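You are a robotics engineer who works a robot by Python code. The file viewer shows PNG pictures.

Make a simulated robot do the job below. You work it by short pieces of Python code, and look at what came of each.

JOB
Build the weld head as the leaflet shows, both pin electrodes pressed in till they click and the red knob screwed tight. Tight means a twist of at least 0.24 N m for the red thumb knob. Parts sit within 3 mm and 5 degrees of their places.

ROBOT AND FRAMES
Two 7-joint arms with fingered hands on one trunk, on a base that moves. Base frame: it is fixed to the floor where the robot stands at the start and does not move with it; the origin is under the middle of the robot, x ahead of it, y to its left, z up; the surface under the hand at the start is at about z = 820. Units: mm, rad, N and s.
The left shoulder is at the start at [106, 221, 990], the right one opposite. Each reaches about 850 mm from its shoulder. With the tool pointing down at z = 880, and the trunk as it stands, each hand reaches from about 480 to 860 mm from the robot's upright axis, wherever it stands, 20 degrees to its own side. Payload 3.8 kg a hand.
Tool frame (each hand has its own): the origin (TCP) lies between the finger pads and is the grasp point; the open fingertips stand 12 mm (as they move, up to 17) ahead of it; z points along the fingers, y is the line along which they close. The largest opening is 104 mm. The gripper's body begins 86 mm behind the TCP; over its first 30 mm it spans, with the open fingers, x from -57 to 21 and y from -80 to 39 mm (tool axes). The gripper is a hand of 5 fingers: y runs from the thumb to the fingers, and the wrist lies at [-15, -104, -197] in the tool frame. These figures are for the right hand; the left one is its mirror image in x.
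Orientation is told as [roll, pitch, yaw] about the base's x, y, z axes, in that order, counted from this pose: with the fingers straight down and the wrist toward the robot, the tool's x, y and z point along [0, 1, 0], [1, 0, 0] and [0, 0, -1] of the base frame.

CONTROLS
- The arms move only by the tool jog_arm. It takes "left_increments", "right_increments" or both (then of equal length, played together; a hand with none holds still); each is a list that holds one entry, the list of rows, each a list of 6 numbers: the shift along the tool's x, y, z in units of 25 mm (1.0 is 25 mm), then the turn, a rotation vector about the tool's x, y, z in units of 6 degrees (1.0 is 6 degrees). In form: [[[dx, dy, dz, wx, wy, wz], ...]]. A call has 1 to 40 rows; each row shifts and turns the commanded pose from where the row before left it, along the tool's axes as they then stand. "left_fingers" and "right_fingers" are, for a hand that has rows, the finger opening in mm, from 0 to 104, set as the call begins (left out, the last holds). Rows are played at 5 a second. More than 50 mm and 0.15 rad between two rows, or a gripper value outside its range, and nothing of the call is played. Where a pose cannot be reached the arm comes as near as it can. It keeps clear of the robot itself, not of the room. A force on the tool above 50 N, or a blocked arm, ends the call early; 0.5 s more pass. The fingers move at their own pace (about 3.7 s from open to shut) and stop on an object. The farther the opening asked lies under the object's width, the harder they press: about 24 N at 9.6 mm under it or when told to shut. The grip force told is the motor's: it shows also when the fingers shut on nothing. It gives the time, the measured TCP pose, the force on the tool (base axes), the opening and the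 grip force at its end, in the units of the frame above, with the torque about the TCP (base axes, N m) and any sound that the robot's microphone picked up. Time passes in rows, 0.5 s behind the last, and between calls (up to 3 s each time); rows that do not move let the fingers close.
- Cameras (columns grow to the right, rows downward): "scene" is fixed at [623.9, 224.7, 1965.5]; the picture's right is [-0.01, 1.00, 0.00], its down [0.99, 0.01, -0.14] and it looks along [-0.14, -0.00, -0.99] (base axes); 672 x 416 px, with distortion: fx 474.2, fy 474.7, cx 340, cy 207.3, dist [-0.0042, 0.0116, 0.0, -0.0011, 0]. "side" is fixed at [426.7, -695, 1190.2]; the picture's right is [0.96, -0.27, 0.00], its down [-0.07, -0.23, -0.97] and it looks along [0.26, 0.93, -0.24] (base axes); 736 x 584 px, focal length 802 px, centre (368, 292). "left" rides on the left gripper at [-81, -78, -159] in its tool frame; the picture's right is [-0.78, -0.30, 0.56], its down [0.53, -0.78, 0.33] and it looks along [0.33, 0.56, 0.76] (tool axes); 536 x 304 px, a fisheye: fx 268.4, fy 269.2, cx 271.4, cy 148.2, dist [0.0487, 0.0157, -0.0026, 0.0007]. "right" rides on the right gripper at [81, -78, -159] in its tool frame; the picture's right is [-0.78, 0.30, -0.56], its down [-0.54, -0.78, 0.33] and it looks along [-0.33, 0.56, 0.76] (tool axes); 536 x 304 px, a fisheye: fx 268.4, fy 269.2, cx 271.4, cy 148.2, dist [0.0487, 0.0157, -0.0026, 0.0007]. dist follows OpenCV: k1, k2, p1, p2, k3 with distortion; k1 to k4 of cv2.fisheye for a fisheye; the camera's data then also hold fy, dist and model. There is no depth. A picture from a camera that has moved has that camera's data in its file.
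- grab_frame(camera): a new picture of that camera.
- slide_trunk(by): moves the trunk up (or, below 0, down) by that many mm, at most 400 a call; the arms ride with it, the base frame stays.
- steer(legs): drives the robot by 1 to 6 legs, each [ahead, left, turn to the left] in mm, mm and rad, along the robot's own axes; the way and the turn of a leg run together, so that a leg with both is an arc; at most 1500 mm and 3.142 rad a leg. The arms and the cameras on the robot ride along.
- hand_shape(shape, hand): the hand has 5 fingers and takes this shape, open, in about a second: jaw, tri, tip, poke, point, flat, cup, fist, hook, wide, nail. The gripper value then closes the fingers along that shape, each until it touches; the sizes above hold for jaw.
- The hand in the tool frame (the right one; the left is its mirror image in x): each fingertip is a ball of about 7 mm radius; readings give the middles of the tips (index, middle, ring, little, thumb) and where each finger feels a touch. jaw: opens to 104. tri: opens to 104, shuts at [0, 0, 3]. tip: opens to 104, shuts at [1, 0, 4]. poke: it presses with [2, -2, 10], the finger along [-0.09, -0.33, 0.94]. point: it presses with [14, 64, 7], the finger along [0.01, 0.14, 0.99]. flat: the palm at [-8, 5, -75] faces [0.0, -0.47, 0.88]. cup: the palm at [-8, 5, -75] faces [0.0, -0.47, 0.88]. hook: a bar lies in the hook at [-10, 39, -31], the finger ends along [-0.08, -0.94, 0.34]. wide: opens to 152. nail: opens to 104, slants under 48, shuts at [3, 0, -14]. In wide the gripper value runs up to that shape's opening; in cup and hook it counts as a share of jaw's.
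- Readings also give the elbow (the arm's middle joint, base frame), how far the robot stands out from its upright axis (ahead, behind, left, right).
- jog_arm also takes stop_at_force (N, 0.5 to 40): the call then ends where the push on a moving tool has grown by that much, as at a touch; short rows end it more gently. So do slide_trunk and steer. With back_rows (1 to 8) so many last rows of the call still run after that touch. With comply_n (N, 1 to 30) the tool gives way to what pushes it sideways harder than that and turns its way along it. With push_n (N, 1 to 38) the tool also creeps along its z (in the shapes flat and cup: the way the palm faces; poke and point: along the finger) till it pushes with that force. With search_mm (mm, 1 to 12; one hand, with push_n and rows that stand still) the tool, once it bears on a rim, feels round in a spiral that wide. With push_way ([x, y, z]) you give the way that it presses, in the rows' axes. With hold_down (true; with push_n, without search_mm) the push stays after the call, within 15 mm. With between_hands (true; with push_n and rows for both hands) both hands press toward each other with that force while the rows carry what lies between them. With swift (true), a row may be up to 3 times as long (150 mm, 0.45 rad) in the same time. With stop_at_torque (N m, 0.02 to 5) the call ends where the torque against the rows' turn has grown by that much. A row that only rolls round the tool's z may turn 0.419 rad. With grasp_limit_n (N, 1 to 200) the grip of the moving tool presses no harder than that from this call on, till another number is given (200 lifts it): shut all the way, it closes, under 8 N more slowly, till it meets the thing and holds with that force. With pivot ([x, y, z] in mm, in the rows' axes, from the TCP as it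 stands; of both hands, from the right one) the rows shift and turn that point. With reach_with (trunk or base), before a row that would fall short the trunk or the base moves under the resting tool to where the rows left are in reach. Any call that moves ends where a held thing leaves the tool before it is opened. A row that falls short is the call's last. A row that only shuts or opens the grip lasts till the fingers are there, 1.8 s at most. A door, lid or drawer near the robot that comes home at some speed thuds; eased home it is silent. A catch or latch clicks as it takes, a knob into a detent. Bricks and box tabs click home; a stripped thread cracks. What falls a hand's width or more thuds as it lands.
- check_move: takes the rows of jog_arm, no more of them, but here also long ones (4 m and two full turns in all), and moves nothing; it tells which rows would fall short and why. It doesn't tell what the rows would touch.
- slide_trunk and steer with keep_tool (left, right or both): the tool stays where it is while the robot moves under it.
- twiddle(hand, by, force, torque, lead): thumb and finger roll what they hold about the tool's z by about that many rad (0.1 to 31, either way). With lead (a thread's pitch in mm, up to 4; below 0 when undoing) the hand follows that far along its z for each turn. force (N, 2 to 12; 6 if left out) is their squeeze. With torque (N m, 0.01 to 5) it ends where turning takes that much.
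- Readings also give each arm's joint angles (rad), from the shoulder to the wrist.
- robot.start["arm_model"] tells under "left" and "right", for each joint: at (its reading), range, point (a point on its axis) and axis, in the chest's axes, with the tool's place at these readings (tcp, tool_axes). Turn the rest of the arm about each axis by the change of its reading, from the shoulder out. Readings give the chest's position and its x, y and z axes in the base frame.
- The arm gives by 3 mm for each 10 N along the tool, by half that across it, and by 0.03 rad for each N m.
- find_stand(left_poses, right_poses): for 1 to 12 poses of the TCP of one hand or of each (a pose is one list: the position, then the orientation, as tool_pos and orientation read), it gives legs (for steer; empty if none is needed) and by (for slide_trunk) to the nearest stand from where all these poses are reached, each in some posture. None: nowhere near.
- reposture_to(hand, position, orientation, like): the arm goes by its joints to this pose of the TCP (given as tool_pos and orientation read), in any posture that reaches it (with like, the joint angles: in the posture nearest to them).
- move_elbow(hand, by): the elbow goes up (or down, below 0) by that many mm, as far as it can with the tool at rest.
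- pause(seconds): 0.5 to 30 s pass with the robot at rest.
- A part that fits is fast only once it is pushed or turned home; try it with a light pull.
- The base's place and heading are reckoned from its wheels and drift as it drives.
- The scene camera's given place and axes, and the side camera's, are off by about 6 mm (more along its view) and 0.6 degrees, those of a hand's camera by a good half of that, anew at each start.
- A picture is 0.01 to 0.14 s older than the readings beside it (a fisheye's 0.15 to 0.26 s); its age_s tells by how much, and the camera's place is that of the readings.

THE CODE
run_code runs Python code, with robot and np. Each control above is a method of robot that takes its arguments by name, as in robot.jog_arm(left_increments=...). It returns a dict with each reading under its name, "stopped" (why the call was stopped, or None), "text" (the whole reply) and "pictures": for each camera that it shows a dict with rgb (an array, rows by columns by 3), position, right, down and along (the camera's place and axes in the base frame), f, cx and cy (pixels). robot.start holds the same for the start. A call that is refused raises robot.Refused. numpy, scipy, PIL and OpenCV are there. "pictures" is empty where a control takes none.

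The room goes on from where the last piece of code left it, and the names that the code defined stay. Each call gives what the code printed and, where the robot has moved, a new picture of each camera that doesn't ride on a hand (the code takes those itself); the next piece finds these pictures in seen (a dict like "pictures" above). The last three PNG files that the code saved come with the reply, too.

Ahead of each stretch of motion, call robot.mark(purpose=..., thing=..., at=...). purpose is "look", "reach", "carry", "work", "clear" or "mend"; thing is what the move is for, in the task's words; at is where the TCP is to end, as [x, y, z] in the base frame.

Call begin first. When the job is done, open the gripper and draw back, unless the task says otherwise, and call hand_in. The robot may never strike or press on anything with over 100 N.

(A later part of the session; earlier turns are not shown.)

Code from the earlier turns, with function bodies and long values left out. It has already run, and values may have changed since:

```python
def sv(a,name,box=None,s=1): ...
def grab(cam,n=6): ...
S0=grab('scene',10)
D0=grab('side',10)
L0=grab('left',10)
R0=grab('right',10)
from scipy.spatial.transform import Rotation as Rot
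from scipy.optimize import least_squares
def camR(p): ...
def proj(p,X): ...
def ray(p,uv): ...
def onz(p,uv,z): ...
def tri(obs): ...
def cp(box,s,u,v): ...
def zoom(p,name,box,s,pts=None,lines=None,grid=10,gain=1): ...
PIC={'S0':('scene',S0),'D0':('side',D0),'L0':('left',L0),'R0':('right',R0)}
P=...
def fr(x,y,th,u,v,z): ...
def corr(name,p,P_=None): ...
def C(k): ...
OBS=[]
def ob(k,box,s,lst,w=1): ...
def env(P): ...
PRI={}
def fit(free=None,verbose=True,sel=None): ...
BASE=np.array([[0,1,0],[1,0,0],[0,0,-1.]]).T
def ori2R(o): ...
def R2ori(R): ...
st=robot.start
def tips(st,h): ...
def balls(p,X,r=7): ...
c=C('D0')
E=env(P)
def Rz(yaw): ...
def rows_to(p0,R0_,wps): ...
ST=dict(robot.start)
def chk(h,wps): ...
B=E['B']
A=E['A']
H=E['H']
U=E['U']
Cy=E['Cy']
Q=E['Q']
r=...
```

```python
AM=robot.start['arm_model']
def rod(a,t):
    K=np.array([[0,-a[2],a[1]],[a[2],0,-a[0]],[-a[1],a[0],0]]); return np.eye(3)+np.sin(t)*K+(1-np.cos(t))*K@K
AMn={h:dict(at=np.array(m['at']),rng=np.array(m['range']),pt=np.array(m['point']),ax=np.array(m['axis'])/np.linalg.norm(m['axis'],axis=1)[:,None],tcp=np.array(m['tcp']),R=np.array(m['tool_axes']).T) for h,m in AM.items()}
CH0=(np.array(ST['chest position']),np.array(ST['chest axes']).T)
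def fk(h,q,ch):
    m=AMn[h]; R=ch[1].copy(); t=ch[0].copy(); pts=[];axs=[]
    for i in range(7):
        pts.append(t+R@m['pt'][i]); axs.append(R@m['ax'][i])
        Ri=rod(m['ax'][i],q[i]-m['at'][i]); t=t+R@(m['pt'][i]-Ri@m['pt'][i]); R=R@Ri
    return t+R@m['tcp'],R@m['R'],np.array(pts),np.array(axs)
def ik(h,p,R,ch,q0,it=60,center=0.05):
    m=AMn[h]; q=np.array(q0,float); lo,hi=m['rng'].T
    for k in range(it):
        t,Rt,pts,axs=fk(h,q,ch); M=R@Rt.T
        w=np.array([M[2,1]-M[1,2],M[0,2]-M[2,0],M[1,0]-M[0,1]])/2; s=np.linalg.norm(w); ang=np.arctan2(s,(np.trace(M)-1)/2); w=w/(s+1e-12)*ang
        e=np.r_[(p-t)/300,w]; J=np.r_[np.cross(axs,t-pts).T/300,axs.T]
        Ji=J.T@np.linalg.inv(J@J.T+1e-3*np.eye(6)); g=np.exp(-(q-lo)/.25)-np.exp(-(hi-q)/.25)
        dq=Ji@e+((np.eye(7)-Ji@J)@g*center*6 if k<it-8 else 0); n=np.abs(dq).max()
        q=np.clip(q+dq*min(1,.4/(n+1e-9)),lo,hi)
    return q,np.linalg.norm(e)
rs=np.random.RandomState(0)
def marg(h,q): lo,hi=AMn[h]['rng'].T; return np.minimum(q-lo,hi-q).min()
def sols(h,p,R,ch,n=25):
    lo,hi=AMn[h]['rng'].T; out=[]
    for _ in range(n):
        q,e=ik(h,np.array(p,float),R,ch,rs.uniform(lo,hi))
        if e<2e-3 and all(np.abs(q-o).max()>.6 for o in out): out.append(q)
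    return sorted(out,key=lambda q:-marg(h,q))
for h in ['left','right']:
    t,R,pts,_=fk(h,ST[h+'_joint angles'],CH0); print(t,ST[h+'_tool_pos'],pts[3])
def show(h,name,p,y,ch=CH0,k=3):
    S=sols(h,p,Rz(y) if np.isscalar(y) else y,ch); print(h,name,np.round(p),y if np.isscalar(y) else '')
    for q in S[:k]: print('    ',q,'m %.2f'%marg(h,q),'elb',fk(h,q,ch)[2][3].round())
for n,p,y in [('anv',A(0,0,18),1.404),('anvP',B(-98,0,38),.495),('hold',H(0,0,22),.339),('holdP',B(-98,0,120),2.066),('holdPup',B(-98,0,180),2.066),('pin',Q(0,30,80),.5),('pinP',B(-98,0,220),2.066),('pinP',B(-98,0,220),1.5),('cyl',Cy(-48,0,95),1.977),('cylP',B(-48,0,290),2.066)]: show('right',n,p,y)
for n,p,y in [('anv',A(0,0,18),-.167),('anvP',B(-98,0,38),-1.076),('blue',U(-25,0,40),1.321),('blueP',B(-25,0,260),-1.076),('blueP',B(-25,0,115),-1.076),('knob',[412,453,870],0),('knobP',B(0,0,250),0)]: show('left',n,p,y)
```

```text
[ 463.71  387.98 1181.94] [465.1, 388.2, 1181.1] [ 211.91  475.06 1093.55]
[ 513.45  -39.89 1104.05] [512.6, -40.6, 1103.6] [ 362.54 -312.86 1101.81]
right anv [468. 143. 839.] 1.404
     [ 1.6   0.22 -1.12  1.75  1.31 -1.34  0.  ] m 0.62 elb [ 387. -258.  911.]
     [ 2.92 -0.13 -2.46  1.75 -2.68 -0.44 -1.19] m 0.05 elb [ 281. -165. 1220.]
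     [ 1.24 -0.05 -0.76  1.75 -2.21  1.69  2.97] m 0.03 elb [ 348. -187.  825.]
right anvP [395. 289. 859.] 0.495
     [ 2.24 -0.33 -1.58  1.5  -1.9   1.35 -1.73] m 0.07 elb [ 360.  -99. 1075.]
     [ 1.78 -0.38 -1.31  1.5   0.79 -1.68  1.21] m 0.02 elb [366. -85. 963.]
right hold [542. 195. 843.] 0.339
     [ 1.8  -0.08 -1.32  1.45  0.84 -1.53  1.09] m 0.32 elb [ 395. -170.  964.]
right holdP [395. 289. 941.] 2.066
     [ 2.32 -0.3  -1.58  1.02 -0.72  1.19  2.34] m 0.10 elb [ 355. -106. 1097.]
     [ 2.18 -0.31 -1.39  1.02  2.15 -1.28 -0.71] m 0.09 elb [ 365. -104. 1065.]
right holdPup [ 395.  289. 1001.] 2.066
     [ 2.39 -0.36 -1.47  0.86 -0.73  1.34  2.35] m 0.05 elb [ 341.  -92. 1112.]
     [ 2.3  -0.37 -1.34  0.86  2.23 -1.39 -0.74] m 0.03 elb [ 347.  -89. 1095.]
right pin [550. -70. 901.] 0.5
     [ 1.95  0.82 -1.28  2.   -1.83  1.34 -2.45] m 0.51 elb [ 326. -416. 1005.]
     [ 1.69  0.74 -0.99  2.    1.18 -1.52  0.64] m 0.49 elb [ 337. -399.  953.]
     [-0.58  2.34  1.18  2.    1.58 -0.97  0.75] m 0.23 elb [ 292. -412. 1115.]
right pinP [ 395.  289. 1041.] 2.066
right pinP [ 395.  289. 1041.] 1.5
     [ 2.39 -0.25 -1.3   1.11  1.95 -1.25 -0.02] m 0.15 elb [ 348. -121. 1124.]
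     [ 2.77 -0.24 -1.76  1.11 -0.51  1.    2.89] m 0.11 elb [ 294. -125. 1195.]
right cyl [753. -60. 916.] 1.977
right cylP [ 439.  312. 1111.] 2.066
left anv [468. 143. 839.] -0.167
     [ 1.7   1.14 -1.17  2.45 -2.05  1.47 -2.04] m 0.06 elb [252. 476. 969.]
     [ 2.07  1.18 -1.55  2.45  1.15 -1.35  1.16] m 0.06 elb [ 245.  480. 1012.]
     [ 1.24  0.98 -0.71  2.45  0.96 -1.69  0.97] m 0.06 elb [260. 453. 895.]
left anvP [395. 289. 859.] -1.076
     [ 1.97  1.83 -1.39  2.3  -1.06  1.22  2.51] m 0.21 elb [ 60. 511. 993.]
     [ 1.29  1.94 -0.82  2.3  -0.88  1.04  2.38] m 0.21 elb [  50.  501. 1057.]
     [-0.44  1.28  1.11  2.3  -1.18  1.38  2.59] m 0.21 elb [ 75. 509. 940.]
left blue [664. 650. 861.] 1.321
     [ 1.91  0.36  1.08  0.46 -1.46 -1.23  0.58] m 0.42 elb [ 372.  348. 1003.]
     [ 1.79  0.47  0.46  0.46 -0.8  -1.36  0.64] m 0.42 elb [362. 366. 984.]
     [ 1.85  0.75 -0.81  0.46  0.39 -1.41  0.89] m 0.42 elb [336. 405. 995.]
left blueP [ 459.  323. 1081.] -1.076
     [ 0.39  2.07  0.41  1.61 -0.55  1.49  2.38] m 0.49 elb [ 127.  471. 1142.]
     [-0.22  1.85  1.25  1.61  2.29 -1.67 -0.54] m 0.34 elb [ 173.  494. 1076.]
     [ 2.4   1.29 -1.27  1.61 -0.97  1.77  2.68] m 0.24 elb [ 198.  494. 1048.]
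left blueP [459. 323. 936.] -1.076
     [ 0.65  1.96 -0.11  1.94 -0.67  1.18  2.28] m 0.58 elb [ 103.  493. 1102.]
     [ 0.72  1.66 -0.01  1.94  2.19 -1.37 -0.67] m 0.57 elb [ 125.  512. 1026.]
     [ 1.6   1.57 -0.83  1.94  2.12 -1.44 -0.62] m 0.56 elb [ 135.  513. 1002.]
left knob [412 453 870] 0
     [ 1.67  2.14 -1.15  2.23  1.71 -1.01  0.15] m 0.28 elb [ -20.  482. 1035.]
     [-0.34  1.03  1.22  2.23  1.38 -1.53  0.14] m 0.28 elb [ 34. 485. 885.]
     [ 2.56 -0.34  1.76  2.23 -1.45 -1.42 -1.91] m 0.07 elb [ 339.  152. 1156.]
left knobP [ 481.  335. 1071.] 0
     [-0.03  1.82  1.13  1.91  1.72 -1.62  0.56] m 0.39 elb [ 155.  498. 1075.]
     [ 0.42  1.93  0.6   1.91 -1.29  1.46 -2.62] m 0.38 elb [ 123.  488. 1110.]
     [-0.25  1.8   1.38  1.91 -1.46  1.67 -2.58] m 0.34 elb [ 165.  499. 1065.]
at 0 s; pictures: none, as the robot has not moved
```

```python
cS,cD,cL,cR=C('S0'),C('D0'),C('L0'),C('R0')
print('board TR',tri([(cS,(249,405)),(cD,(573,197))]))
print('board BR',tri([(cS,(247,312)),(cD,(465,461))]))
print('board BL',tri([(cS,(410,242.5)),(cD,(250,359)),(cL,(357,191))]))
print('board TL',tri([(cS,(465,311)),(cL,(233.5,98))]))
print('edge',onz(cS,(0,266),820),onz(cS,(240,170),820),onz(cS,(640,10),820))
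def pose(p,y): return [float(x) for x in p]+[0,0,float(y)]
r=robot.find_stand(left_poses=[pose(U(-25,0,40),1.321),pose(B(-25,0,260),-1.076),pose(B(-25,0,115),-1.076),pose([412,453,870],0),pose(B(0,0,280),0)],
 right_poses=[pose(H(0,0,22),.339),pose(B(-98,0,120),2.066),pose(B(-98,0,220),2.066),pose(Cy(-48,0,95),1.977),pose(Cy(-48,0,180),1.977),pose(B(-48,0,290),2.066)]); print(r['text'])
r=robot.find_stand(right_poses=[pose(H(0,0,22),.339),pose(B(-98,0,120),2.066),pose(B(-98,0,220),2.066),pose(Cy(-48,0,95),1.977),pose(Cy(-48,0,180),1.977),pose(B(-48,0,290),2.066)]); print(r['text'])
r=chk('left',[([460,250,1080],-.1),(A(0,0,100),-.167),(A(0,0,18),-.167),(A(0,0,80),-.167),(B(-98,0,80),-1.076),(B(-98,0,38),-1.076),(B(-98,0,120),-1.076),([420,480,1000],-.3),([560,620,1000],.6),(U(-25,0,100),1.321),(U(-25,0,40),1.321),(U(-25,0,100),1.321),([560,600,1050],.3),(B(-25,0,260),-1.076),(B(-25,0,115),-1.076),(B(-25,0,240),-1.076)])
```

```text
board TR (array([ 862.63,   65.19, 1085.27]), [[-0.1, 0.1], [-0.2, 0.1]])
board BR (array([723.78,   4.89, 826.98]), [[-0.1, 0.1], [-0.3, 0.0]])
board BL (array([555.84, 388.76, 825.97]), [[-0.0, -0.2], [0.2, 0.0], [-0.1, 0.0]])
board TL (array([ 695.79,  449.22, 1083.93]), [[-1.0, 0.2], [-0.9, 0.7]])
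edge [ 622.92 -590.66  820.  ] [382.61 -26.63 820.  ] [-47.21 985.67 820.  ]
legs: [[225.0, 0.0, 0.0], [0.0, 0.0, 0.262]]
by: 100.0
legs: [[225.0, 0.0, 0.0], [0.0, 0.0, 0.262]]
by: 100.0
left left hand would fall short: row 12 (row 12: the arm is stretched; short by 9.0 mm and 0.0 rad; another posture of the arm reaches the last pose; with reach_with the robot looks for a place from which the rows are in reach)
left fingertips at the last pose, as now bent (base frame): [[480.0, 269.0, 1058.0], [495.0, 276.0, 1057.0], [510.0, 283.0, 1061.0], [522.0, 293.0, 1080.0], [429.0, 374.0, 1059.0]]
at 0 s; pictures: scene, side
```

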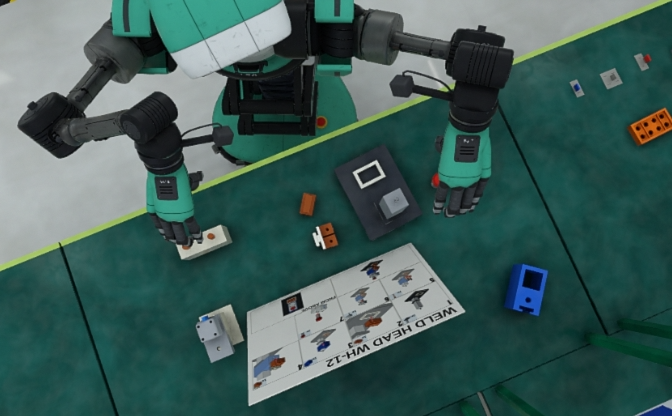

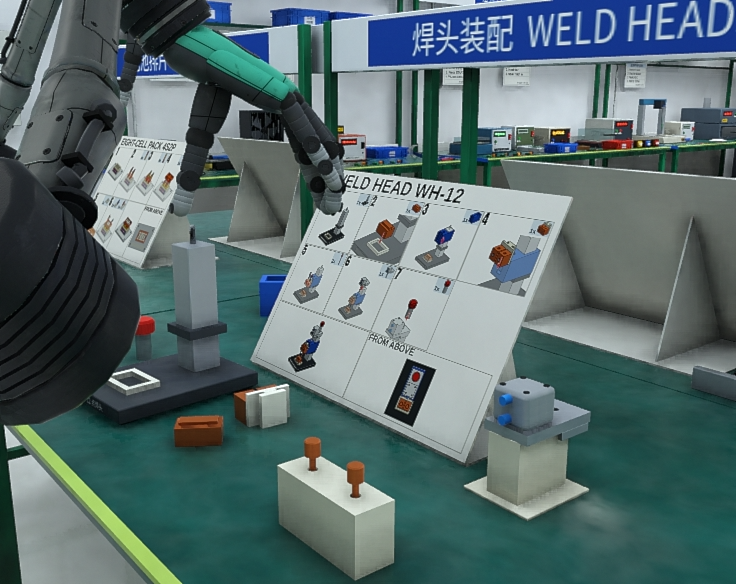

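```python
from scipy.interpolate import PchipInterpolator
LOG=[]
def upd(r):
    for k,v in r.items():
        if k!='pictures': ST[k]=v
    LOG.append({k:v for k,v in r.items() if k!='pictures'}); return r
def cur(h): return np.array(ST[h+'_tool_pos'],float),ori2R(ST[h+'_orientation'])
def rep(h,r=None):
    r=r or ST
    print('t',r['time_s'],'stopped:',r['stopped'],'|',h,r[h+'_tool_pos'],r[h+'_orientation'],'F',r[h+'_wrist_force'],'T',r[h+'_wrist_torque'],'w',r[h+'_grip_width'],'gf',r[h+'_gripper_force'])
    ex={k:v for k,v in r.items() if k not in robot.start and k!='pictures'}
    if ex and r is not ST: print('   ',ex)
def path(h,wps,v=32,w=.12,ease=True,start=None):
    # wps: (pos, yaw or [r,p,y]); smooth curve through them
    p0,o0=start or (ST[h+'_tool_pos'],ST[h+'_orientation'])
    K=np.array([list(p0)+list(o0)]+[list(p)+([0,0,o] if np.isscalar(o) else list(o)) for p,o in wps],float)
    cost=lambda D:np.maximum(np.linalg.norm(D[:,:3],axis=1)/v,np.linalg.norm(D[:,3:],axis=1)/w)+1e-6
    s=np.r_[0,np.cumsum(cost(np.diff(K,axis=0)))]; f=PchipInterpolator(s,K); ss=np.linspace(0,s[-1],600); F=f(ss); c=np.r_[0,np.cumsum(cost(np.diff(F,axis=0)))]
    n=1
    while True:
        sp=np.array([min(1,(i+1)/2.5,(n-i)/2.5) if ease else 1 for i in range(n)],float)
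        if sp.sum()>=c[-1]-1e-3: break
        n+=1
    G=f(np.interp(np.cumsum(sp)/sp.sum()*c[-1],c,ss))
    return [(g[:3],ori2R(g[3:])) for g in G]
def mv(h,wps,fingers=None,v=32,w=.12,ease=True,check=False,still=0,**kw):
    pl=path(h,wps,v,w,ease); rows=rows_to(*cur(h),pl)+[[0.]*6]*still
    if check:
        r=robot.check_move(**{h+'_increments':[rows]}); print(len(rows),r['text'].split('\n')[0]); return r
    a={h+'_increments':[rows]}
    if fingers is not None: a[h+'_fingers']=fingers
    r=upd(robot.jog_arm(**a,**kw)); rep(h,r); return r
def hold(h,n=1,fingers=None,**kw):
    a={h+'_increments':[[[0.]*6]*n]}
    if fingers is not None: a[h+'_fingers']=fingers
    r=upd(robot.jog_arm(**a,**kw)); rep(h,r); return r
def mark(purpose,thing,at): robot.mark(purpose=purpose,thing=thing,at=[float(x) for x in at])
wp=[([440,240,1090],-.1),(A(0,0,110),-.168),(A(0,0,70),-.168)]
r=mv('left',wp,check=True)
mark('reach','copper anvil',A(0,0,18))
r=upd(robot.hand_shape(shape='tri',hand='left')); print(r['left_fingertips'])
r=mv('left',wp,fingers=68); print(r['text'])
L1=grab('left'); D1=grab('side'); S1=grab('scene'); ST1=dict(ST)
sv(L1['rgb'],'a.png',s=2.5)
```

```text
15 every row is in reach
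[[-7.4, 58.2, 2.7], [8.5, 58.8, 3.9], [25.3, -7.8, -50.2], [35.9, -8.5, -55.8], [0.4, -59.1, 2.3]]
t 4.4 stopped: None | left [465.2, 142.4, 889.2] [0.001, 0.001, -0.17] F [-0.5, -0.1, -0.4] T [0.0, 0.02, 0.02] w 69.3 gf 0.0
    {"left joints allow a turn about the tool's z of": [3.84, -2.443]}
time_s: 4.4
left_tool_pos: [465.2, 142.4, 889.2]
left_orientation: [0.001, 0.001, -0.17]
left_wrist_force: [-0.5, -0.1, -0.4]
left_wrist_torque: [0.0, 0.02, 0.02]
left_grip_width: 69.3
left_gripper_force: 0.0
left_shape: tri
left_fingertips: [[-9.4, 40.7, 3.9], [8.4, 41.1, 4.2], [25.7, -7.1, -56.2], [36.2, -8.4, -62.6], [0.0, -42.7, 2.8]]
left_joint angles: [2.145, 1.15, -1.447, 2.407, 1.306, -1.431, 1.112]
left_elbow: [247.5, 477.8, 1027.9]
right_tool_pos: [512.5, -40.4, 1103.5]
right_orientation: [0.0, 0.001, 0.002]
right_wrist_force: [0.2, -0.3, -0.1]
right_wrist_torque: [0.0, 0.0, 0.0]
right_grip_width: 103.5
right_gripper_force: 0.1
right_shape: jaw
right_fingertips: [[5.9, 57.8, 2.8], [-11.0, 59.0, 4.1], [-29.0, 58.9, 0.1], [-43.2, 57.2, -18.1], [0.5, -58.3, 1.6]]
right_joint angles: [2.269, 0.407, -1.028, 1.656, -1.826, 2.002, -2.021]
right_elbow: [361.2, -310.4, 1102.8]
left joints allow a turn about the tool's z of: [3.84, -2.443]
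trunk travel left (down, up): [-91.0, 365.0]
robot x, y, heading: [0.6, -3.3, 0.002]
stands out: [589.0, 316.0, 538.0, 388.0]
chest position: [68.8, 0.3, 1004.2]
chest axes: [[0.9413, 0.0, -0.3377], [0.0, 1.0, -0.0001], [0.3377, 0.0001, 0.9413]]
at 4 s; pictures: scene, side, a.png
```

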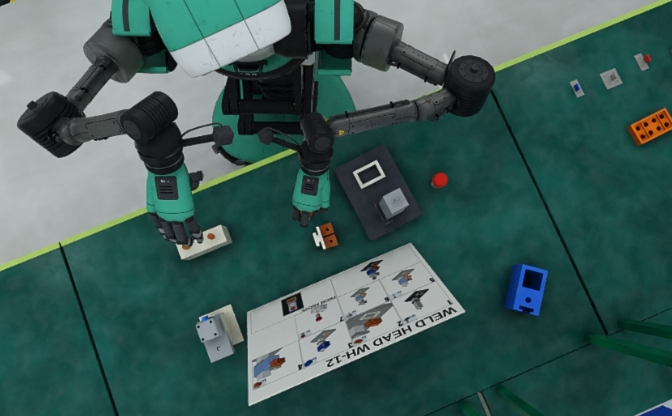

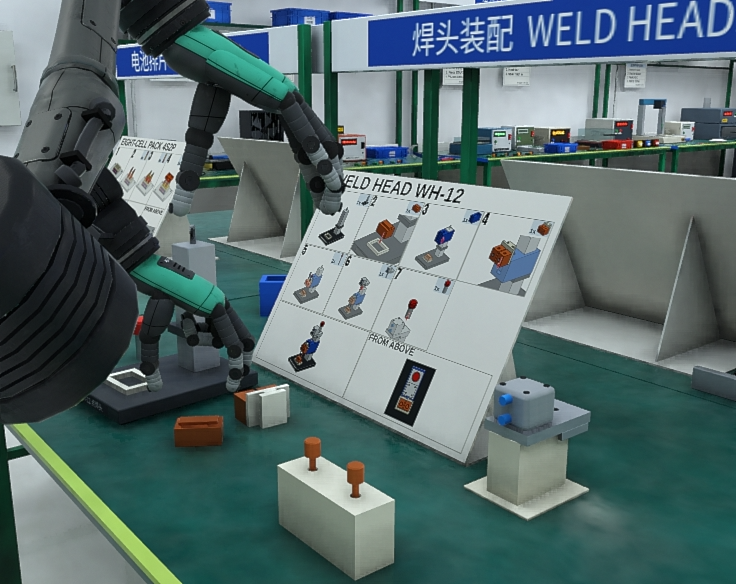

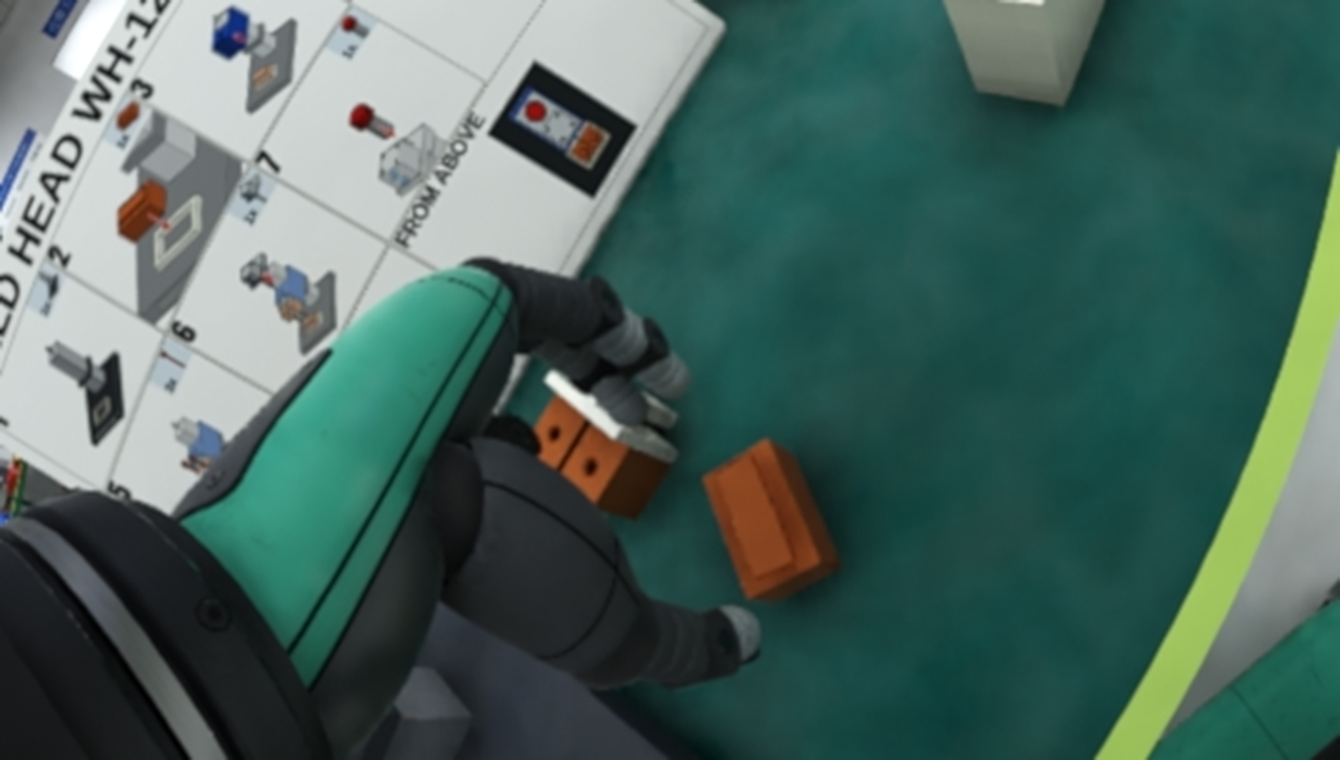

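```python
from scipy.ndimage import map_coordinates
OBS[:]=[(o[0],o[1],o[2],o[3],np.eye(2)*o[4] if np.isscalar(o[4]) else o[4]) for o in OBS]
def ob(k,box,s,lst,w=1):
    for e,u,v in lst: OBS.append((k,compile(e,'e','eval'),e,cp(box,s,u,v),np.eye(2)*w))
XTRA={}
_env0=env
def env(P):
    E=_env0(P)
    for n,f in XTRA.items(): E[n]=f(P)
    return E
def camk(k,Q=None):
    Q=Q or P; c=corr(*PIC[k],Q)
    if k+'_0' in Q: c['position']=c['position']+np.array([Q[f'{k}_{i}'] for i in range(3)])
    return c
C=camk
def addpic(k,cam,p,jit=.3):
    PIC[k]=(cam,p)
    if cam in('left','right') and jit:
        for i in range(3): P[f'{k}_{i}']=0.; PRI[f'{k}_{i}']=(0,jit)
def fit(free=None,show=None,sel=None,out=.9):
    keys=free or list(P); x0=np.array([P[k] for k in keys],float)
    O=[o for o in OBS if sel is None or sel(o)]
    G={k:[i for i,o in enumerate(O) if o[0]==k] for k in set(o[0] for o in O)}; UV=np.array([o[3] for o in O]); W=np.array([o[4] for o in O])
    def res(x):
        Q=dict(P); Q.update(zip(keys,x)); E=env(Q); o_=np.zeros((len(O),2))
        for k,idx in G.items(): o_[idx]=proj(camk(k,Q),[eval(O[i][1],E) for i in idx])
        return np.r_[np.einsum('nij,nj->ni',W,o_-UV).ravel()/.35,[(Q[k]-m)/s for k,(m,s) in PRI.items()],(x-x0)*1e-3]
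    s=least_squares(res,x0,x_scale='jac',max_nfev=8); P.update(zip(keys,s.x)); sd=np.sqrt(np.diag(np.linalg.inv(s.jac.T@s.jac)))
    r=s.fun[:2*len(O)].reshape(-1,2)*.35
    print('rms %.2f'%np.sqrt((r**2).mean()),{k:round(float(np.sqrt((r[i]**2).mean())),2) for k,i in G.items()})
    print(', '.join((f'{k}={v:.3f}±{e:.3f}' if k.endswith('th') else f'{k}={v:.1f}±{e:.1f}') for k,v,e in zip(keys,s.x,sd) if show is None or k.startswith(tuple(show))))
    for o,e in zip(O,r):
        if np.abs(e).max()>out: print('out',o[0],o[2],e)
def edges(k,segs,R=2.5,w=1,add=True,trim=.15):
    c=C(k); E=env(P); img=c['rgb'].astype(float); res=[]
    for a,b in segs:
        Xa,Xb=eval(a,E),eval(b,E); L=np.linalg.norm(np.diff(proj(c,[Xa,Xb]),axis=0))
        for (t0,t1) in ([(trim,.5),(.5,1-trim)] if L>14 else [(.25,.75)]):
            ts=np.linspace(t0,t1,max(3,int(L*(t1-t0)*1.5))); uv=proj(c,Xa+np.outer(ts,Xb-Xa)); d=uv[-1]-uv[0]; d/=np.linalg.norm(d); n=np.array([-d[1],d[0]])
            off=np.arange(-R-1,R+1.01,.1); pts=uv[:,None,:]+off[None,:,None]*n
            pr=np.stack([map_coordinates(img[...,j],[pts[...,1],pts[...,0]],order=3,mode='nearest').mean(0) for j in range(3)],1)
            g=np.linalg.norm(pr[10:]-pr[:-10],axis=1); oo=off[5:-5]; m=np.abs(oo)<=R; i=np.argmax(g*m); 
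            ok=abs(oo[i])<R-.15 and g[i]>4; res.append(f'{oo[i]:.1f}'+('' if ok else '!'))
            if ok and add:
                tm=(t0+t1)/2; e=f'({a})*{1-tm:.4f}+({b})*{tm:.4f}'; OBS.append((k,compile(e,'e','eval'),e,proj(c,Xa+tm*(Xb-Xa))[0]+oo[i]*n,np.array([n,[0,0]])*w))
        res.append('|')
    print(k,' '.join(res))
def loop(pts): return [(pts[i],pts[(i+1)%len(pts)]) for i in range(len(pts))]
def rect(F,u0,u1,v,z): return loop([f'{F}({u0},-({v}),{z})',f'{F}({u1},-({v}),{z})',f'{F}({u1},{v},{z})',f'{F}({u0},{v},{z})'])
def box(F,u0,u1,v,z0,z1):
    a,b=rect(F,u0,u1,v,z0),rect(F,u0,u1,v,z1); return a+b+[(x[0],y[0]) for x,y in zip(a,b)]
def view(k,name,segs=(),pts=(),bx=None,s=None,gain=1.3,st=None,h=None,extra=()):
    c=C(k);E=env(P); ls=[np.linspace(eval(a,E),eval(b,E),6) for a,b in segs]+list(extra); X=[eval(a,E) for a in pts]
    if st: ls+=balls(c,tips(st,h)[[0,1,4]])
    if bx is None:
        uv=proj(c,np.vstack(ls+X)); bx=tuple(int(x) for x in np.r_[uv.min(0)-12,uv.max(0)+12])
    s=s or max(2,min(12,int(1100/max(bx[2]-bx[0],bx[3]-bx[1])))); print(name,k,'box',bx[:2],'s',s)
    zoom(c,name,bx,s,pts=X or None,lines=ls,gain=gain)
addpic('L1','left',L1); addpic('D1','side',D1); addpic('S1','scene',S1)
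print(L1['position']-np.array(ST['left_tool_pos']), ori2R(ST['left_orientation']).T@(L1['position']-np.array(ST['left_tool_pos'])), ori2R(robot.start['left_orientation']).T@(L0['position']-np.array(robot.start['left_tool_pos'])))
view('L1','a.png',box('A','-al','al','aw',0,'ah'),['H(0,hp,hch)','H(0,-hp,hch)','H(-hcf,-hcw,hch)','H(-hcf,-hcw,0)','H(hpb,-hpw,hth_)','H(hpb,-hpw,0)'],st=ST1,h='left')
view('D1','b.png',box('A','-al','al','aw',0,'ah'),st=ST1,h='left')
zoom(L1,'c.png',(0,0,290,200),5)
```

```text
[-90.2 -68.8 158.6] [ -82.91  -77.42 -158.61] [ -82.58  -77.36 -159.08]
a.png L1 box (207, 128) s 7
b.png D1 box (135, 362) s 9
at 4 s; pictures: a.png, b.png, c.png
```

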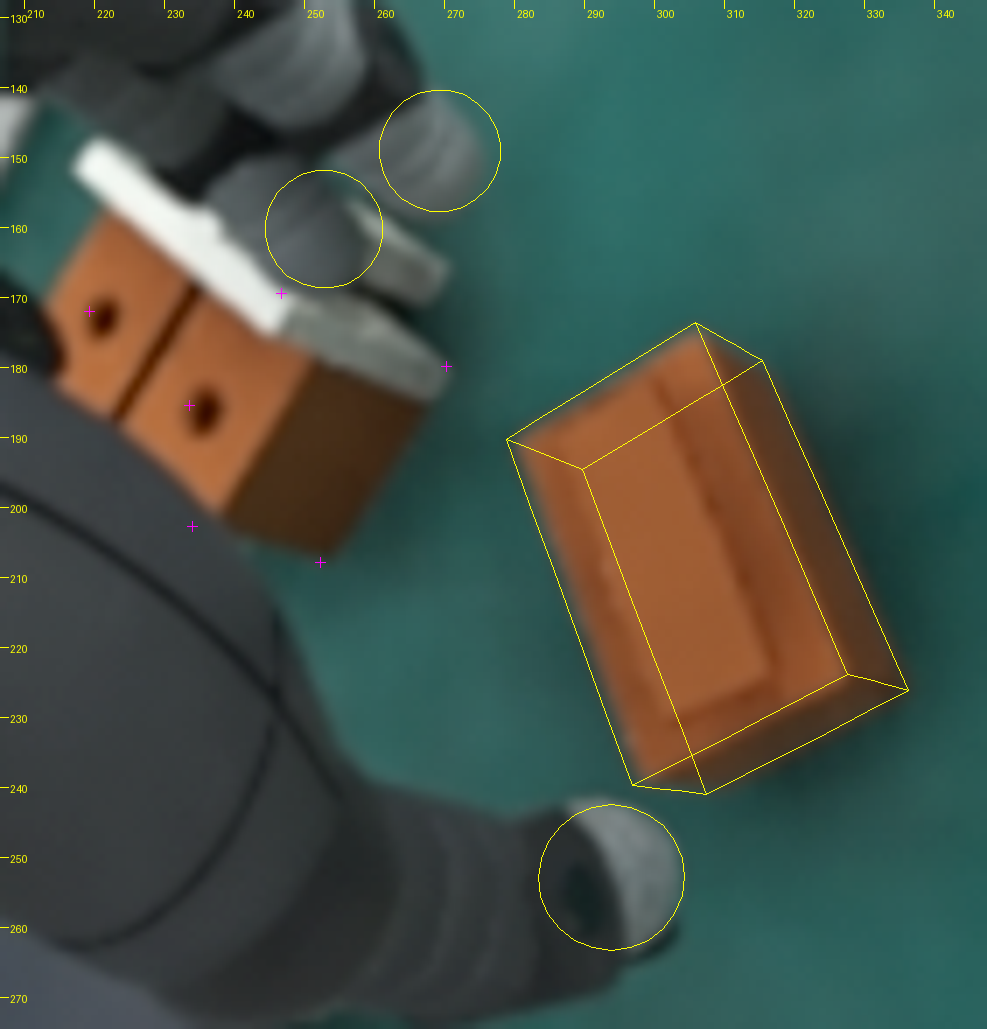

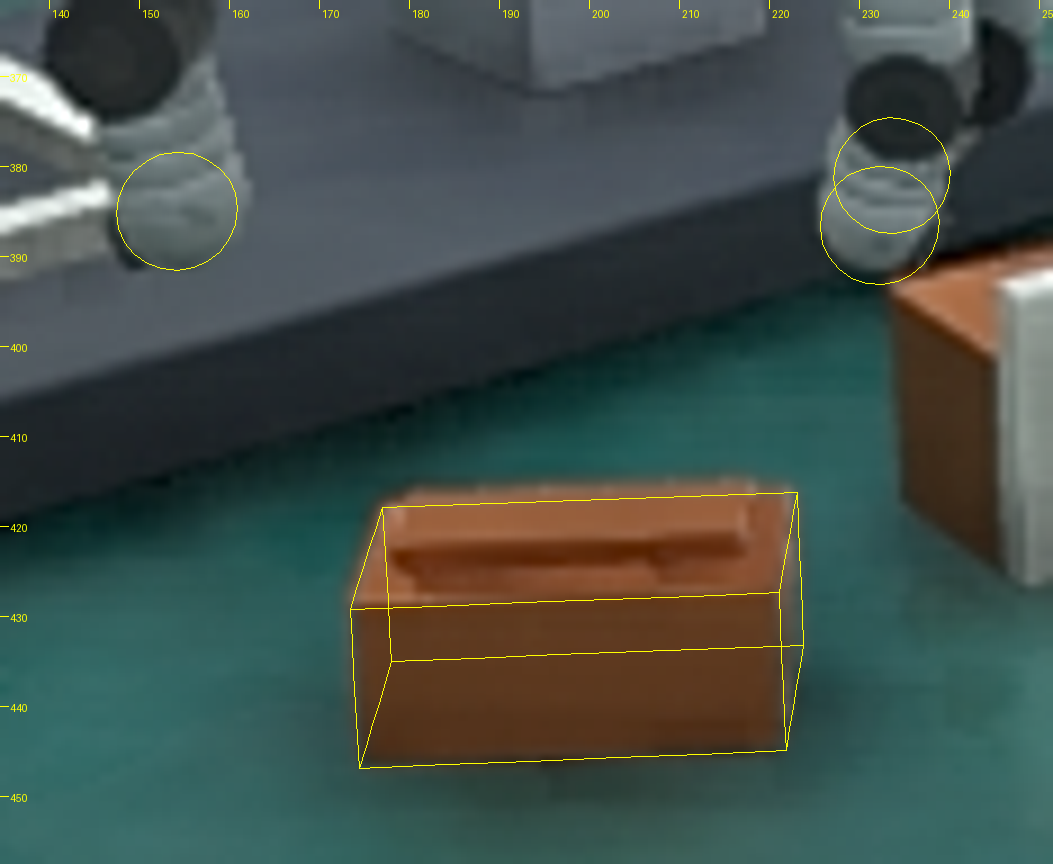

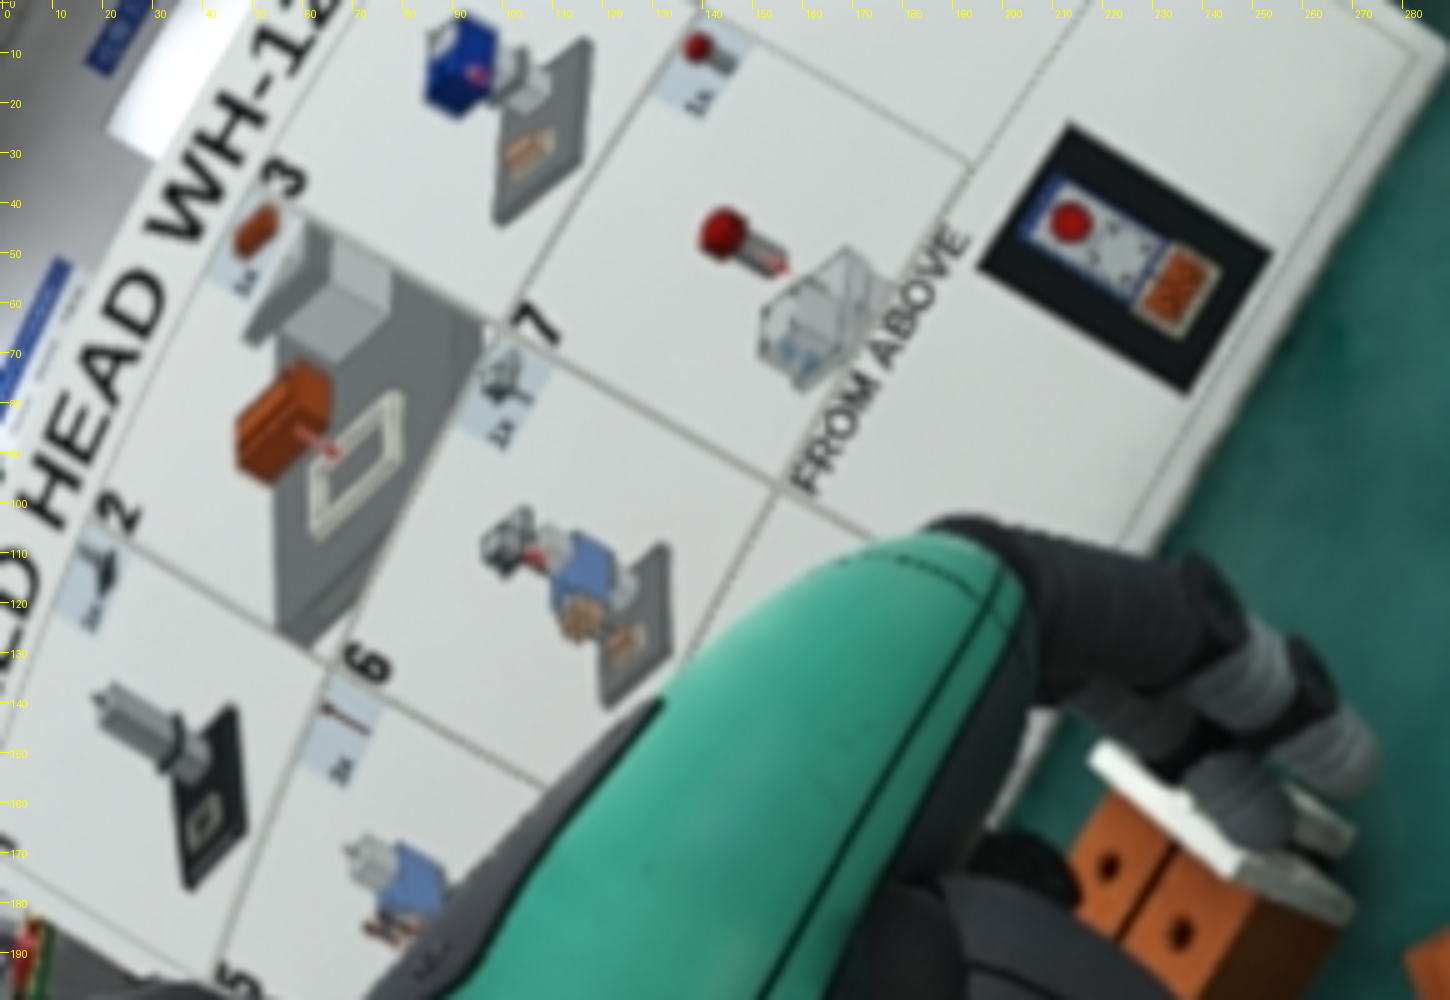

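```python
def drop(f): OBS[:]=[o for o in OBS if not f(o)]
drop(lambda o:o[2].startswith('A('))
sil=[('A(al,aw,ah)','A(al,-aw,ah)'),('A(al,aw,ah)','A(-al,aw,ah)'),('A(al,-aw,0)','A(-al,-aw,0)'),('A(-al,-aw,0)','A(-al,aw,0)'),('A(al,-aw,ah)','A(-al,-aw,ah)'),('A(-al,-aw,ah)','A(-al,aw,ah)')]
edges('L1',sil,R=3)
edges('D0',[('A(-al,-aw,0)','A(al,-aw,0)'),('A(-al,-aw,ah)','A(al,-aw,ah)'),('A(-al,-aw,0)','A(-al,-aw,ah)'),('A(al,aw,0)','A(al,aw,ah)')],R=1.8)
edges('R0',rect('A','-al','al','aw','ah'),R=1.8); edges('L0',rect('A','-al','al','aw','ah')[:3],R=1.5)
ob('L1',(207,128),7,[('H(0,hp,hch)',103,316),('H(0,-hp,hch)',204,412),('H(-hcf,-hcw,hch)',218,517)])
fit(show=['a','z','h','left','L1','b'])
E=env(P); globals().update({k:E[k] for k in ['A','B','H','U','Cy','Q']})
```

```text
L1 0.9 0.9 | -1.1 -1.2 | -0.5 -0.5 | -0.6 -0.8 | -0.2 -0.3 | -0.7 -0.5 |
D0 0.4 0.3 | -0.3 -0.4 | 0.2 0.0 | -0.7 -0.6 |
R0 -0.3 -0.3 | 0.1 0.3 | 0.0 0.0 | 0.6 0.4 |
L0 0.1 0.1 | 0.3 0.3 | -0.3 -0.3 |
rms 0.28 {'L1': 0.27, 'S0': 0.22, 'D0': 0.34, 'R0': 0.27, 'L0': 0.23}
zt=819.1±1.4, bx=481.8±1.6, by=336.1±1.5, bth=0.492±0.002, hb=21.0±0.3, hf=28.1±0.4, hc=184.2±0.5, hs=209.3±0.7, hk=79.2±0.4, ax=467.6±1.5, ay=143.1±1.4, ath=-0.155±0.010, al=25.4±0.1, aw=15.3±0.1, ah=21.3±0.3, hx=542.1±1.6, hy=195.8±1.5, hth=-1.224±0.005, hp=14.7±0.2, hcf=12.0±0.3, hcw=27.5±0.3, hch=30.4±0.4, htb=35.8±0.4, htw=16.2±0.2, hth_=40.7±0.3, hpb=23.8±0.4, hpw=27.6±0.3, left0=-1.0±1.3, left1=1.6±1.4, left2=-4.0±1.5, left3=-3.6±2.1, left4=-0.5±1.5, left5=0.6±1.3, hb0=3.6±0.4, L1_0=-0.1±0.3, L1_1=-0.1±0.3, L1_2=0.2±0.3
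out D0 B(-cw,-cw,hb) [0.55 1.05]
out D0 B(-pf,-pw,hb) [-0.3  -1.33]
out D0 B(pb,-pw,hb) [-0.2  -0.93]
out L1 H(-hcf,-hcw,hch) [-0.98  0.82]
at 4 s; pictures: none, as the robot has not moved
```

```python
def refresh():
    E=env(P); globals().update({k:E[k] for k in ['A','B','H','U','Cy','Q']})
g=A(0.5,0,19)
mark('reach','copper anvil',g)
r=mv('left',[(g,-.16)],v=16)
r=hold('left',1,fingers=38,grasp_limit_n=18); print(r['text'])
L2=grab('left'); D2=grab('side'); ST2=dict(ST)
addpic('L2','left',L2); addpic('D2','side',D2)
view('L2','a.png',box('A','-al','al','aw',0,'ah'),st=ST2,h='left')
view('D2','b.png',box('A','-al','al','aw',0,'ah'),st=ST2,h='left')
```

```text
t 5.8 stopped: None | left [470.5, 141.6, 839.9] [0.005, 0.001, -0.161] F [-0.3, 0.1, -0.2] T [0.01, 0.0, 0.04] w 69.3 gf 0.1
    {"left joints allow a turn about the tool's z of": [4.014, -2.269]}
t 7.9 stopped: None | left [470.2, 141.7, 840.0] [0.005, 0.001, -0.16] F [-0.3, 0.7, 0.2] T [0.01, -0.04, -0.04] w 42.7 gf 12.6
    {'left_mean force': [0.12, 0.06, 0.17], 'left_touch': [[-8.7, 23.1, 4.5], [9.1, 22.9, 4.9], None, None, [-0.2, -26.6, 3.3]], 'right_mean force': [-0.1, -0.06, 0.05], "left joints allow a turn about the tool's z of": [4.014, -2.269]}
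time_s: 7.9
left_tool_pos: [470.2, 141.7, 840.0]
left_orientation: [0.005, 0.001, -0.16]
left_wrist_force: [-0.3, 0.7, 0.2]
left_mean force: [0.12, 0.06, 0.17]
left_wrist_torque: [0.01, -0.04, -0.04]
left_grip_width: 42.7
left_gripper_force: 12.6
left_shape: tri
left_fingertips: [[-9.5, 27.8, 4.0], [9.2, 28.0, 4.2], [23.8, -5.8, -65.1], [36.7, -6.1, -70.1], [-0.2, -31.8, 3.5]]
left_touch: [[-8.7, 23.1, 4.5], [9.1, 22.9, 4.9], -, -, [-0.2, -26.6, 3.3]]
left_joint angles: [2.035, 1.168, -1.517, 2.442, 1.14, -1.367, 1.161]
left_elbow: [245.2, 477.5, 1007.5]
right_tool_pos: [512.6, -40.3, 1103.7]
right_orientation: [0.0, 0.001, 0.002]
right_wrist_force: [-0.1, 0.2, 0.3]
right_mean force: [-0.1, -0.06, 0.05]
right_wrist_torque: [-0.03, -0.01, -0.01]
right_grip_width: 103.5
right_gripper_force: 0.0
right_shape: jaw
right_fingertips: [[5.9, 57.8, 2.8], [-11.0, 59.0, 4.1], [-29.0, 58.9, 0.1], [-43.2, 57.2, -18.1], [0.5, -58.3, 1.6]]
right_joint angles: [2.269, 0.407, -1.028, 1.656, -1.826, 2.004, -2.023]
right_elbow: [361.2, -310.4, 1102.8]
left joints allow a turn about the tool's z of: [4.014, -2.269]
trunk travel left (down, up): [-91.0, 365.0]
robot x, y, heading: [0.6, -3.3, 0.002]
stands out: [589.0, 316.0, 538.0, 388.0]
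chest position: [68.9, 0.3, 1004.2]
chest axes: [[0.9412, 0.0, -0.3377], [0.0, 1.0, -0.0001], [0.3377, 0.0001, 0.9412]]
a.png L2 box (236, 137) s 9
b.png D2 box (153, 403) s 11
at 8 s; pictures: scene, side, a.png, b.png
```

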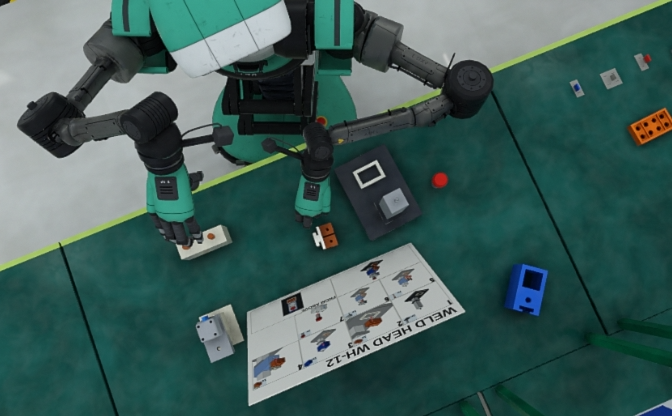

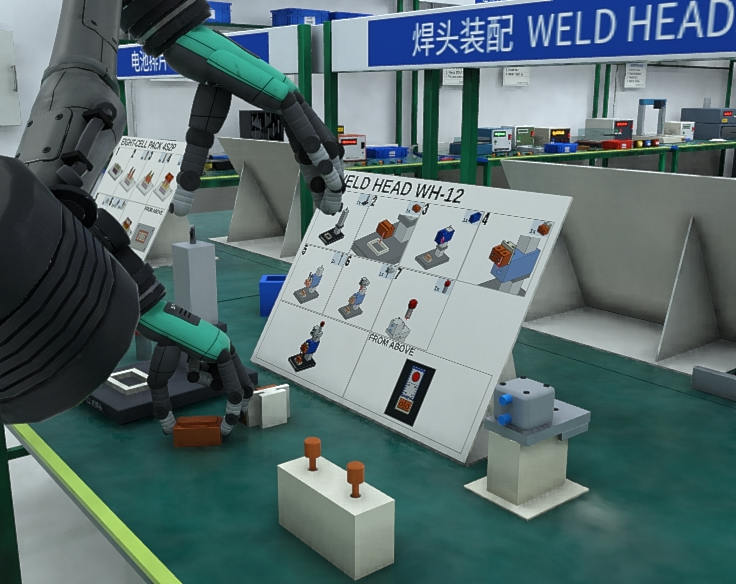

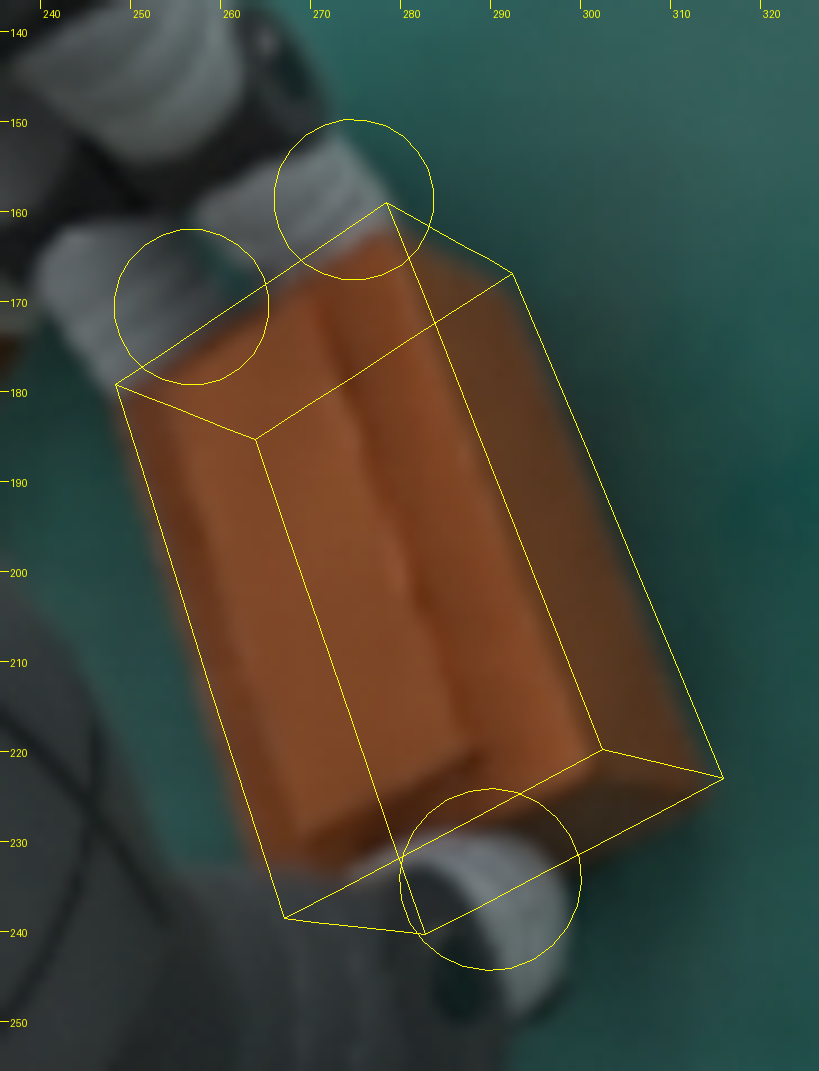

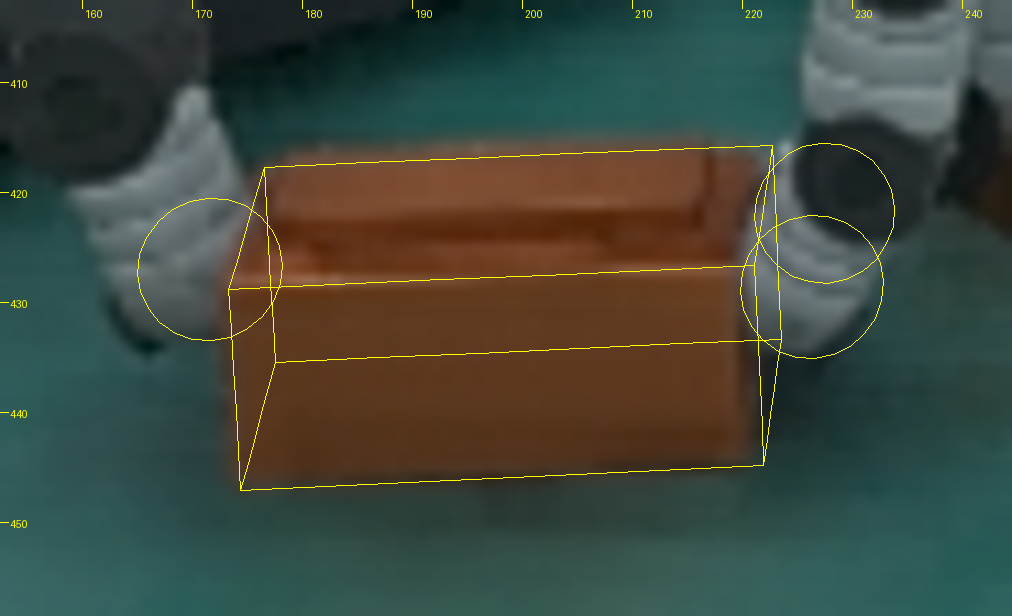

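```python
CMD={h:(np.array(ST[h+'_tool_pos'],float),np.array(ST[h+'_orientation'],float)) for h in('left','right')}
CMD['left']=(np.array([470.3,142.4,839.8]),np.array([.002,0,-.159]))
def sync(h): CMD[h]=(np.array(ST[h+'_tool_pos'],float),np.array(ST[h+'_orientation'],float))
def mv(h,wps,fingers=None,v=32,w=.12,ease=True,check=False,still=0,fine=False,**kw):
    wps=[(np.array(p,float),np.array([0,0,o]) if np.isscalar(o) else np.array(o,float)) for p,o in wps]
    if fine:
        dp=CMD[h][0]-ST[h+'_tool_pos']; do=CMD[h][1]-ST[h+'_orientation']; wps=[(p+dp,o+do) for p,o in wps]
    pl=path(h,wps,v,w,ease,start=CMD[h]); rows=rows_to(CMD[h][0],ori2R(CMD[h][1]),pl)+[[0.]*6]*still
    if check:
        r=robot.check_move(**{h+'_increments':[rows]}); print(len(rows),r['text'].split('\n')[0]); return r
    a={h+'_increments':[rows]}
    if fingers is not None: a[h+'_fingers']=fingers
    r=upd(robot.jog_arm(**a,**kw)); rep(h,r); CMD[h]=wps[-1]
    print('   meas-cmd',np.array(r[h+'_tool_pos'])-wps[-1][0])
    if r['stopped'] or 'push_n' in kw or 'comply_n' in kw: sync(h)
    return r
ya=P['bth']-np.pi/2
tg=B(-P['fu'],0,P['hf']+10)-Rz(ya)@np.array([.7,-3,20])
mark('carry','copper anvil',tg-[0,0,17])
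r=mv('left',[([468,144,880],-.17),([430,220,900],-.65),(tg+[0,0,12],ya),(tg,ya)],v=25,w=.1)
def snap(i,cams):
    globals()[f'ST{i}']=dict(ST)
    for c in cams:
        k={'left':'L','right':'R','side':'D','scene':'S'}[c]+str(i); p=grab(c); globals()[k]=p; addpic(k,c,p)
snap(3,['left','side','scene','right'])
def inhand(name,h,st,pre):
    p=np.array(st[h+'_tool_pos']);R=ori2R(st[h+'_orientation'])
    def mk(P):
        o=np.array([P[pre+'x'],P[pre+'y'],P[pre+'z']]); M=Rot.from_rotvec([P[pre+'ath'],P[pre+'bth'],0]).as_matrix()@BASE.T@Rot.from_rotvec([0,0,P[pre+'cth']]).as_matrix()
        return lambda u,v,z:p+R@(o+M@np.array([u,v,z]))
    XTRA[name]=mk
def newin(pre,o,yaw,sd=.03):
    P.update({pre+'x':o[0],pre+'y':o[1],pre+'z':o[2],pre+'ath':0.,pre+'bth':0.,pre+'cth':yaw}); PRI[pre+'ath']=(0,sd);PRI[pre+'bth']=(0,sd); PRI[pre+'cth']=(yaw,.1)
    for a,x in zip('xyz',o): PRI[pre+a]=(x,3)
newin('ia',[1.5,-3.5,20],0); inhand('A3','left',ST3,'ia')
FRAME=rect('B','-fu-fa','-fu+fa','fb','hf')+rect('B','-fu-fa+fw','-fu+fa-fw','fb-fw','hf')
view('L3','a.png',box('A3','-al','al','aw',0,'ah')+FRAME)
view('D3','b.png',box('A3','-al','al','aw',0,'ah')+FRAME)
sv(L3['rgb'],'c.png',s=2)
```

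```text
t 11.1 stopped: None | left [394.5, 286.0, 877.8] [-0.003, -0.001, -1.075] F [0.5, 0.1, -2.9] T [-0.04, 0.01, 0.01] w 42.7 gf 11.6
    {'left_touch': [[-8.7, 22.5, 3.5], [9.8, 22.3, 3.2], None, None, [0.0, -26.8, 3.2]], "left joints allow a turn about the tool's z of": [2.793, -0.524]}
   meas-cmd [-0.86 -0.39  0.52]
a.png L3 box (237, 147) s 9
b.png D3 box (87, 334) s 12
at 11 s; pictures: scene, side, a.png, b.png, c.png
```

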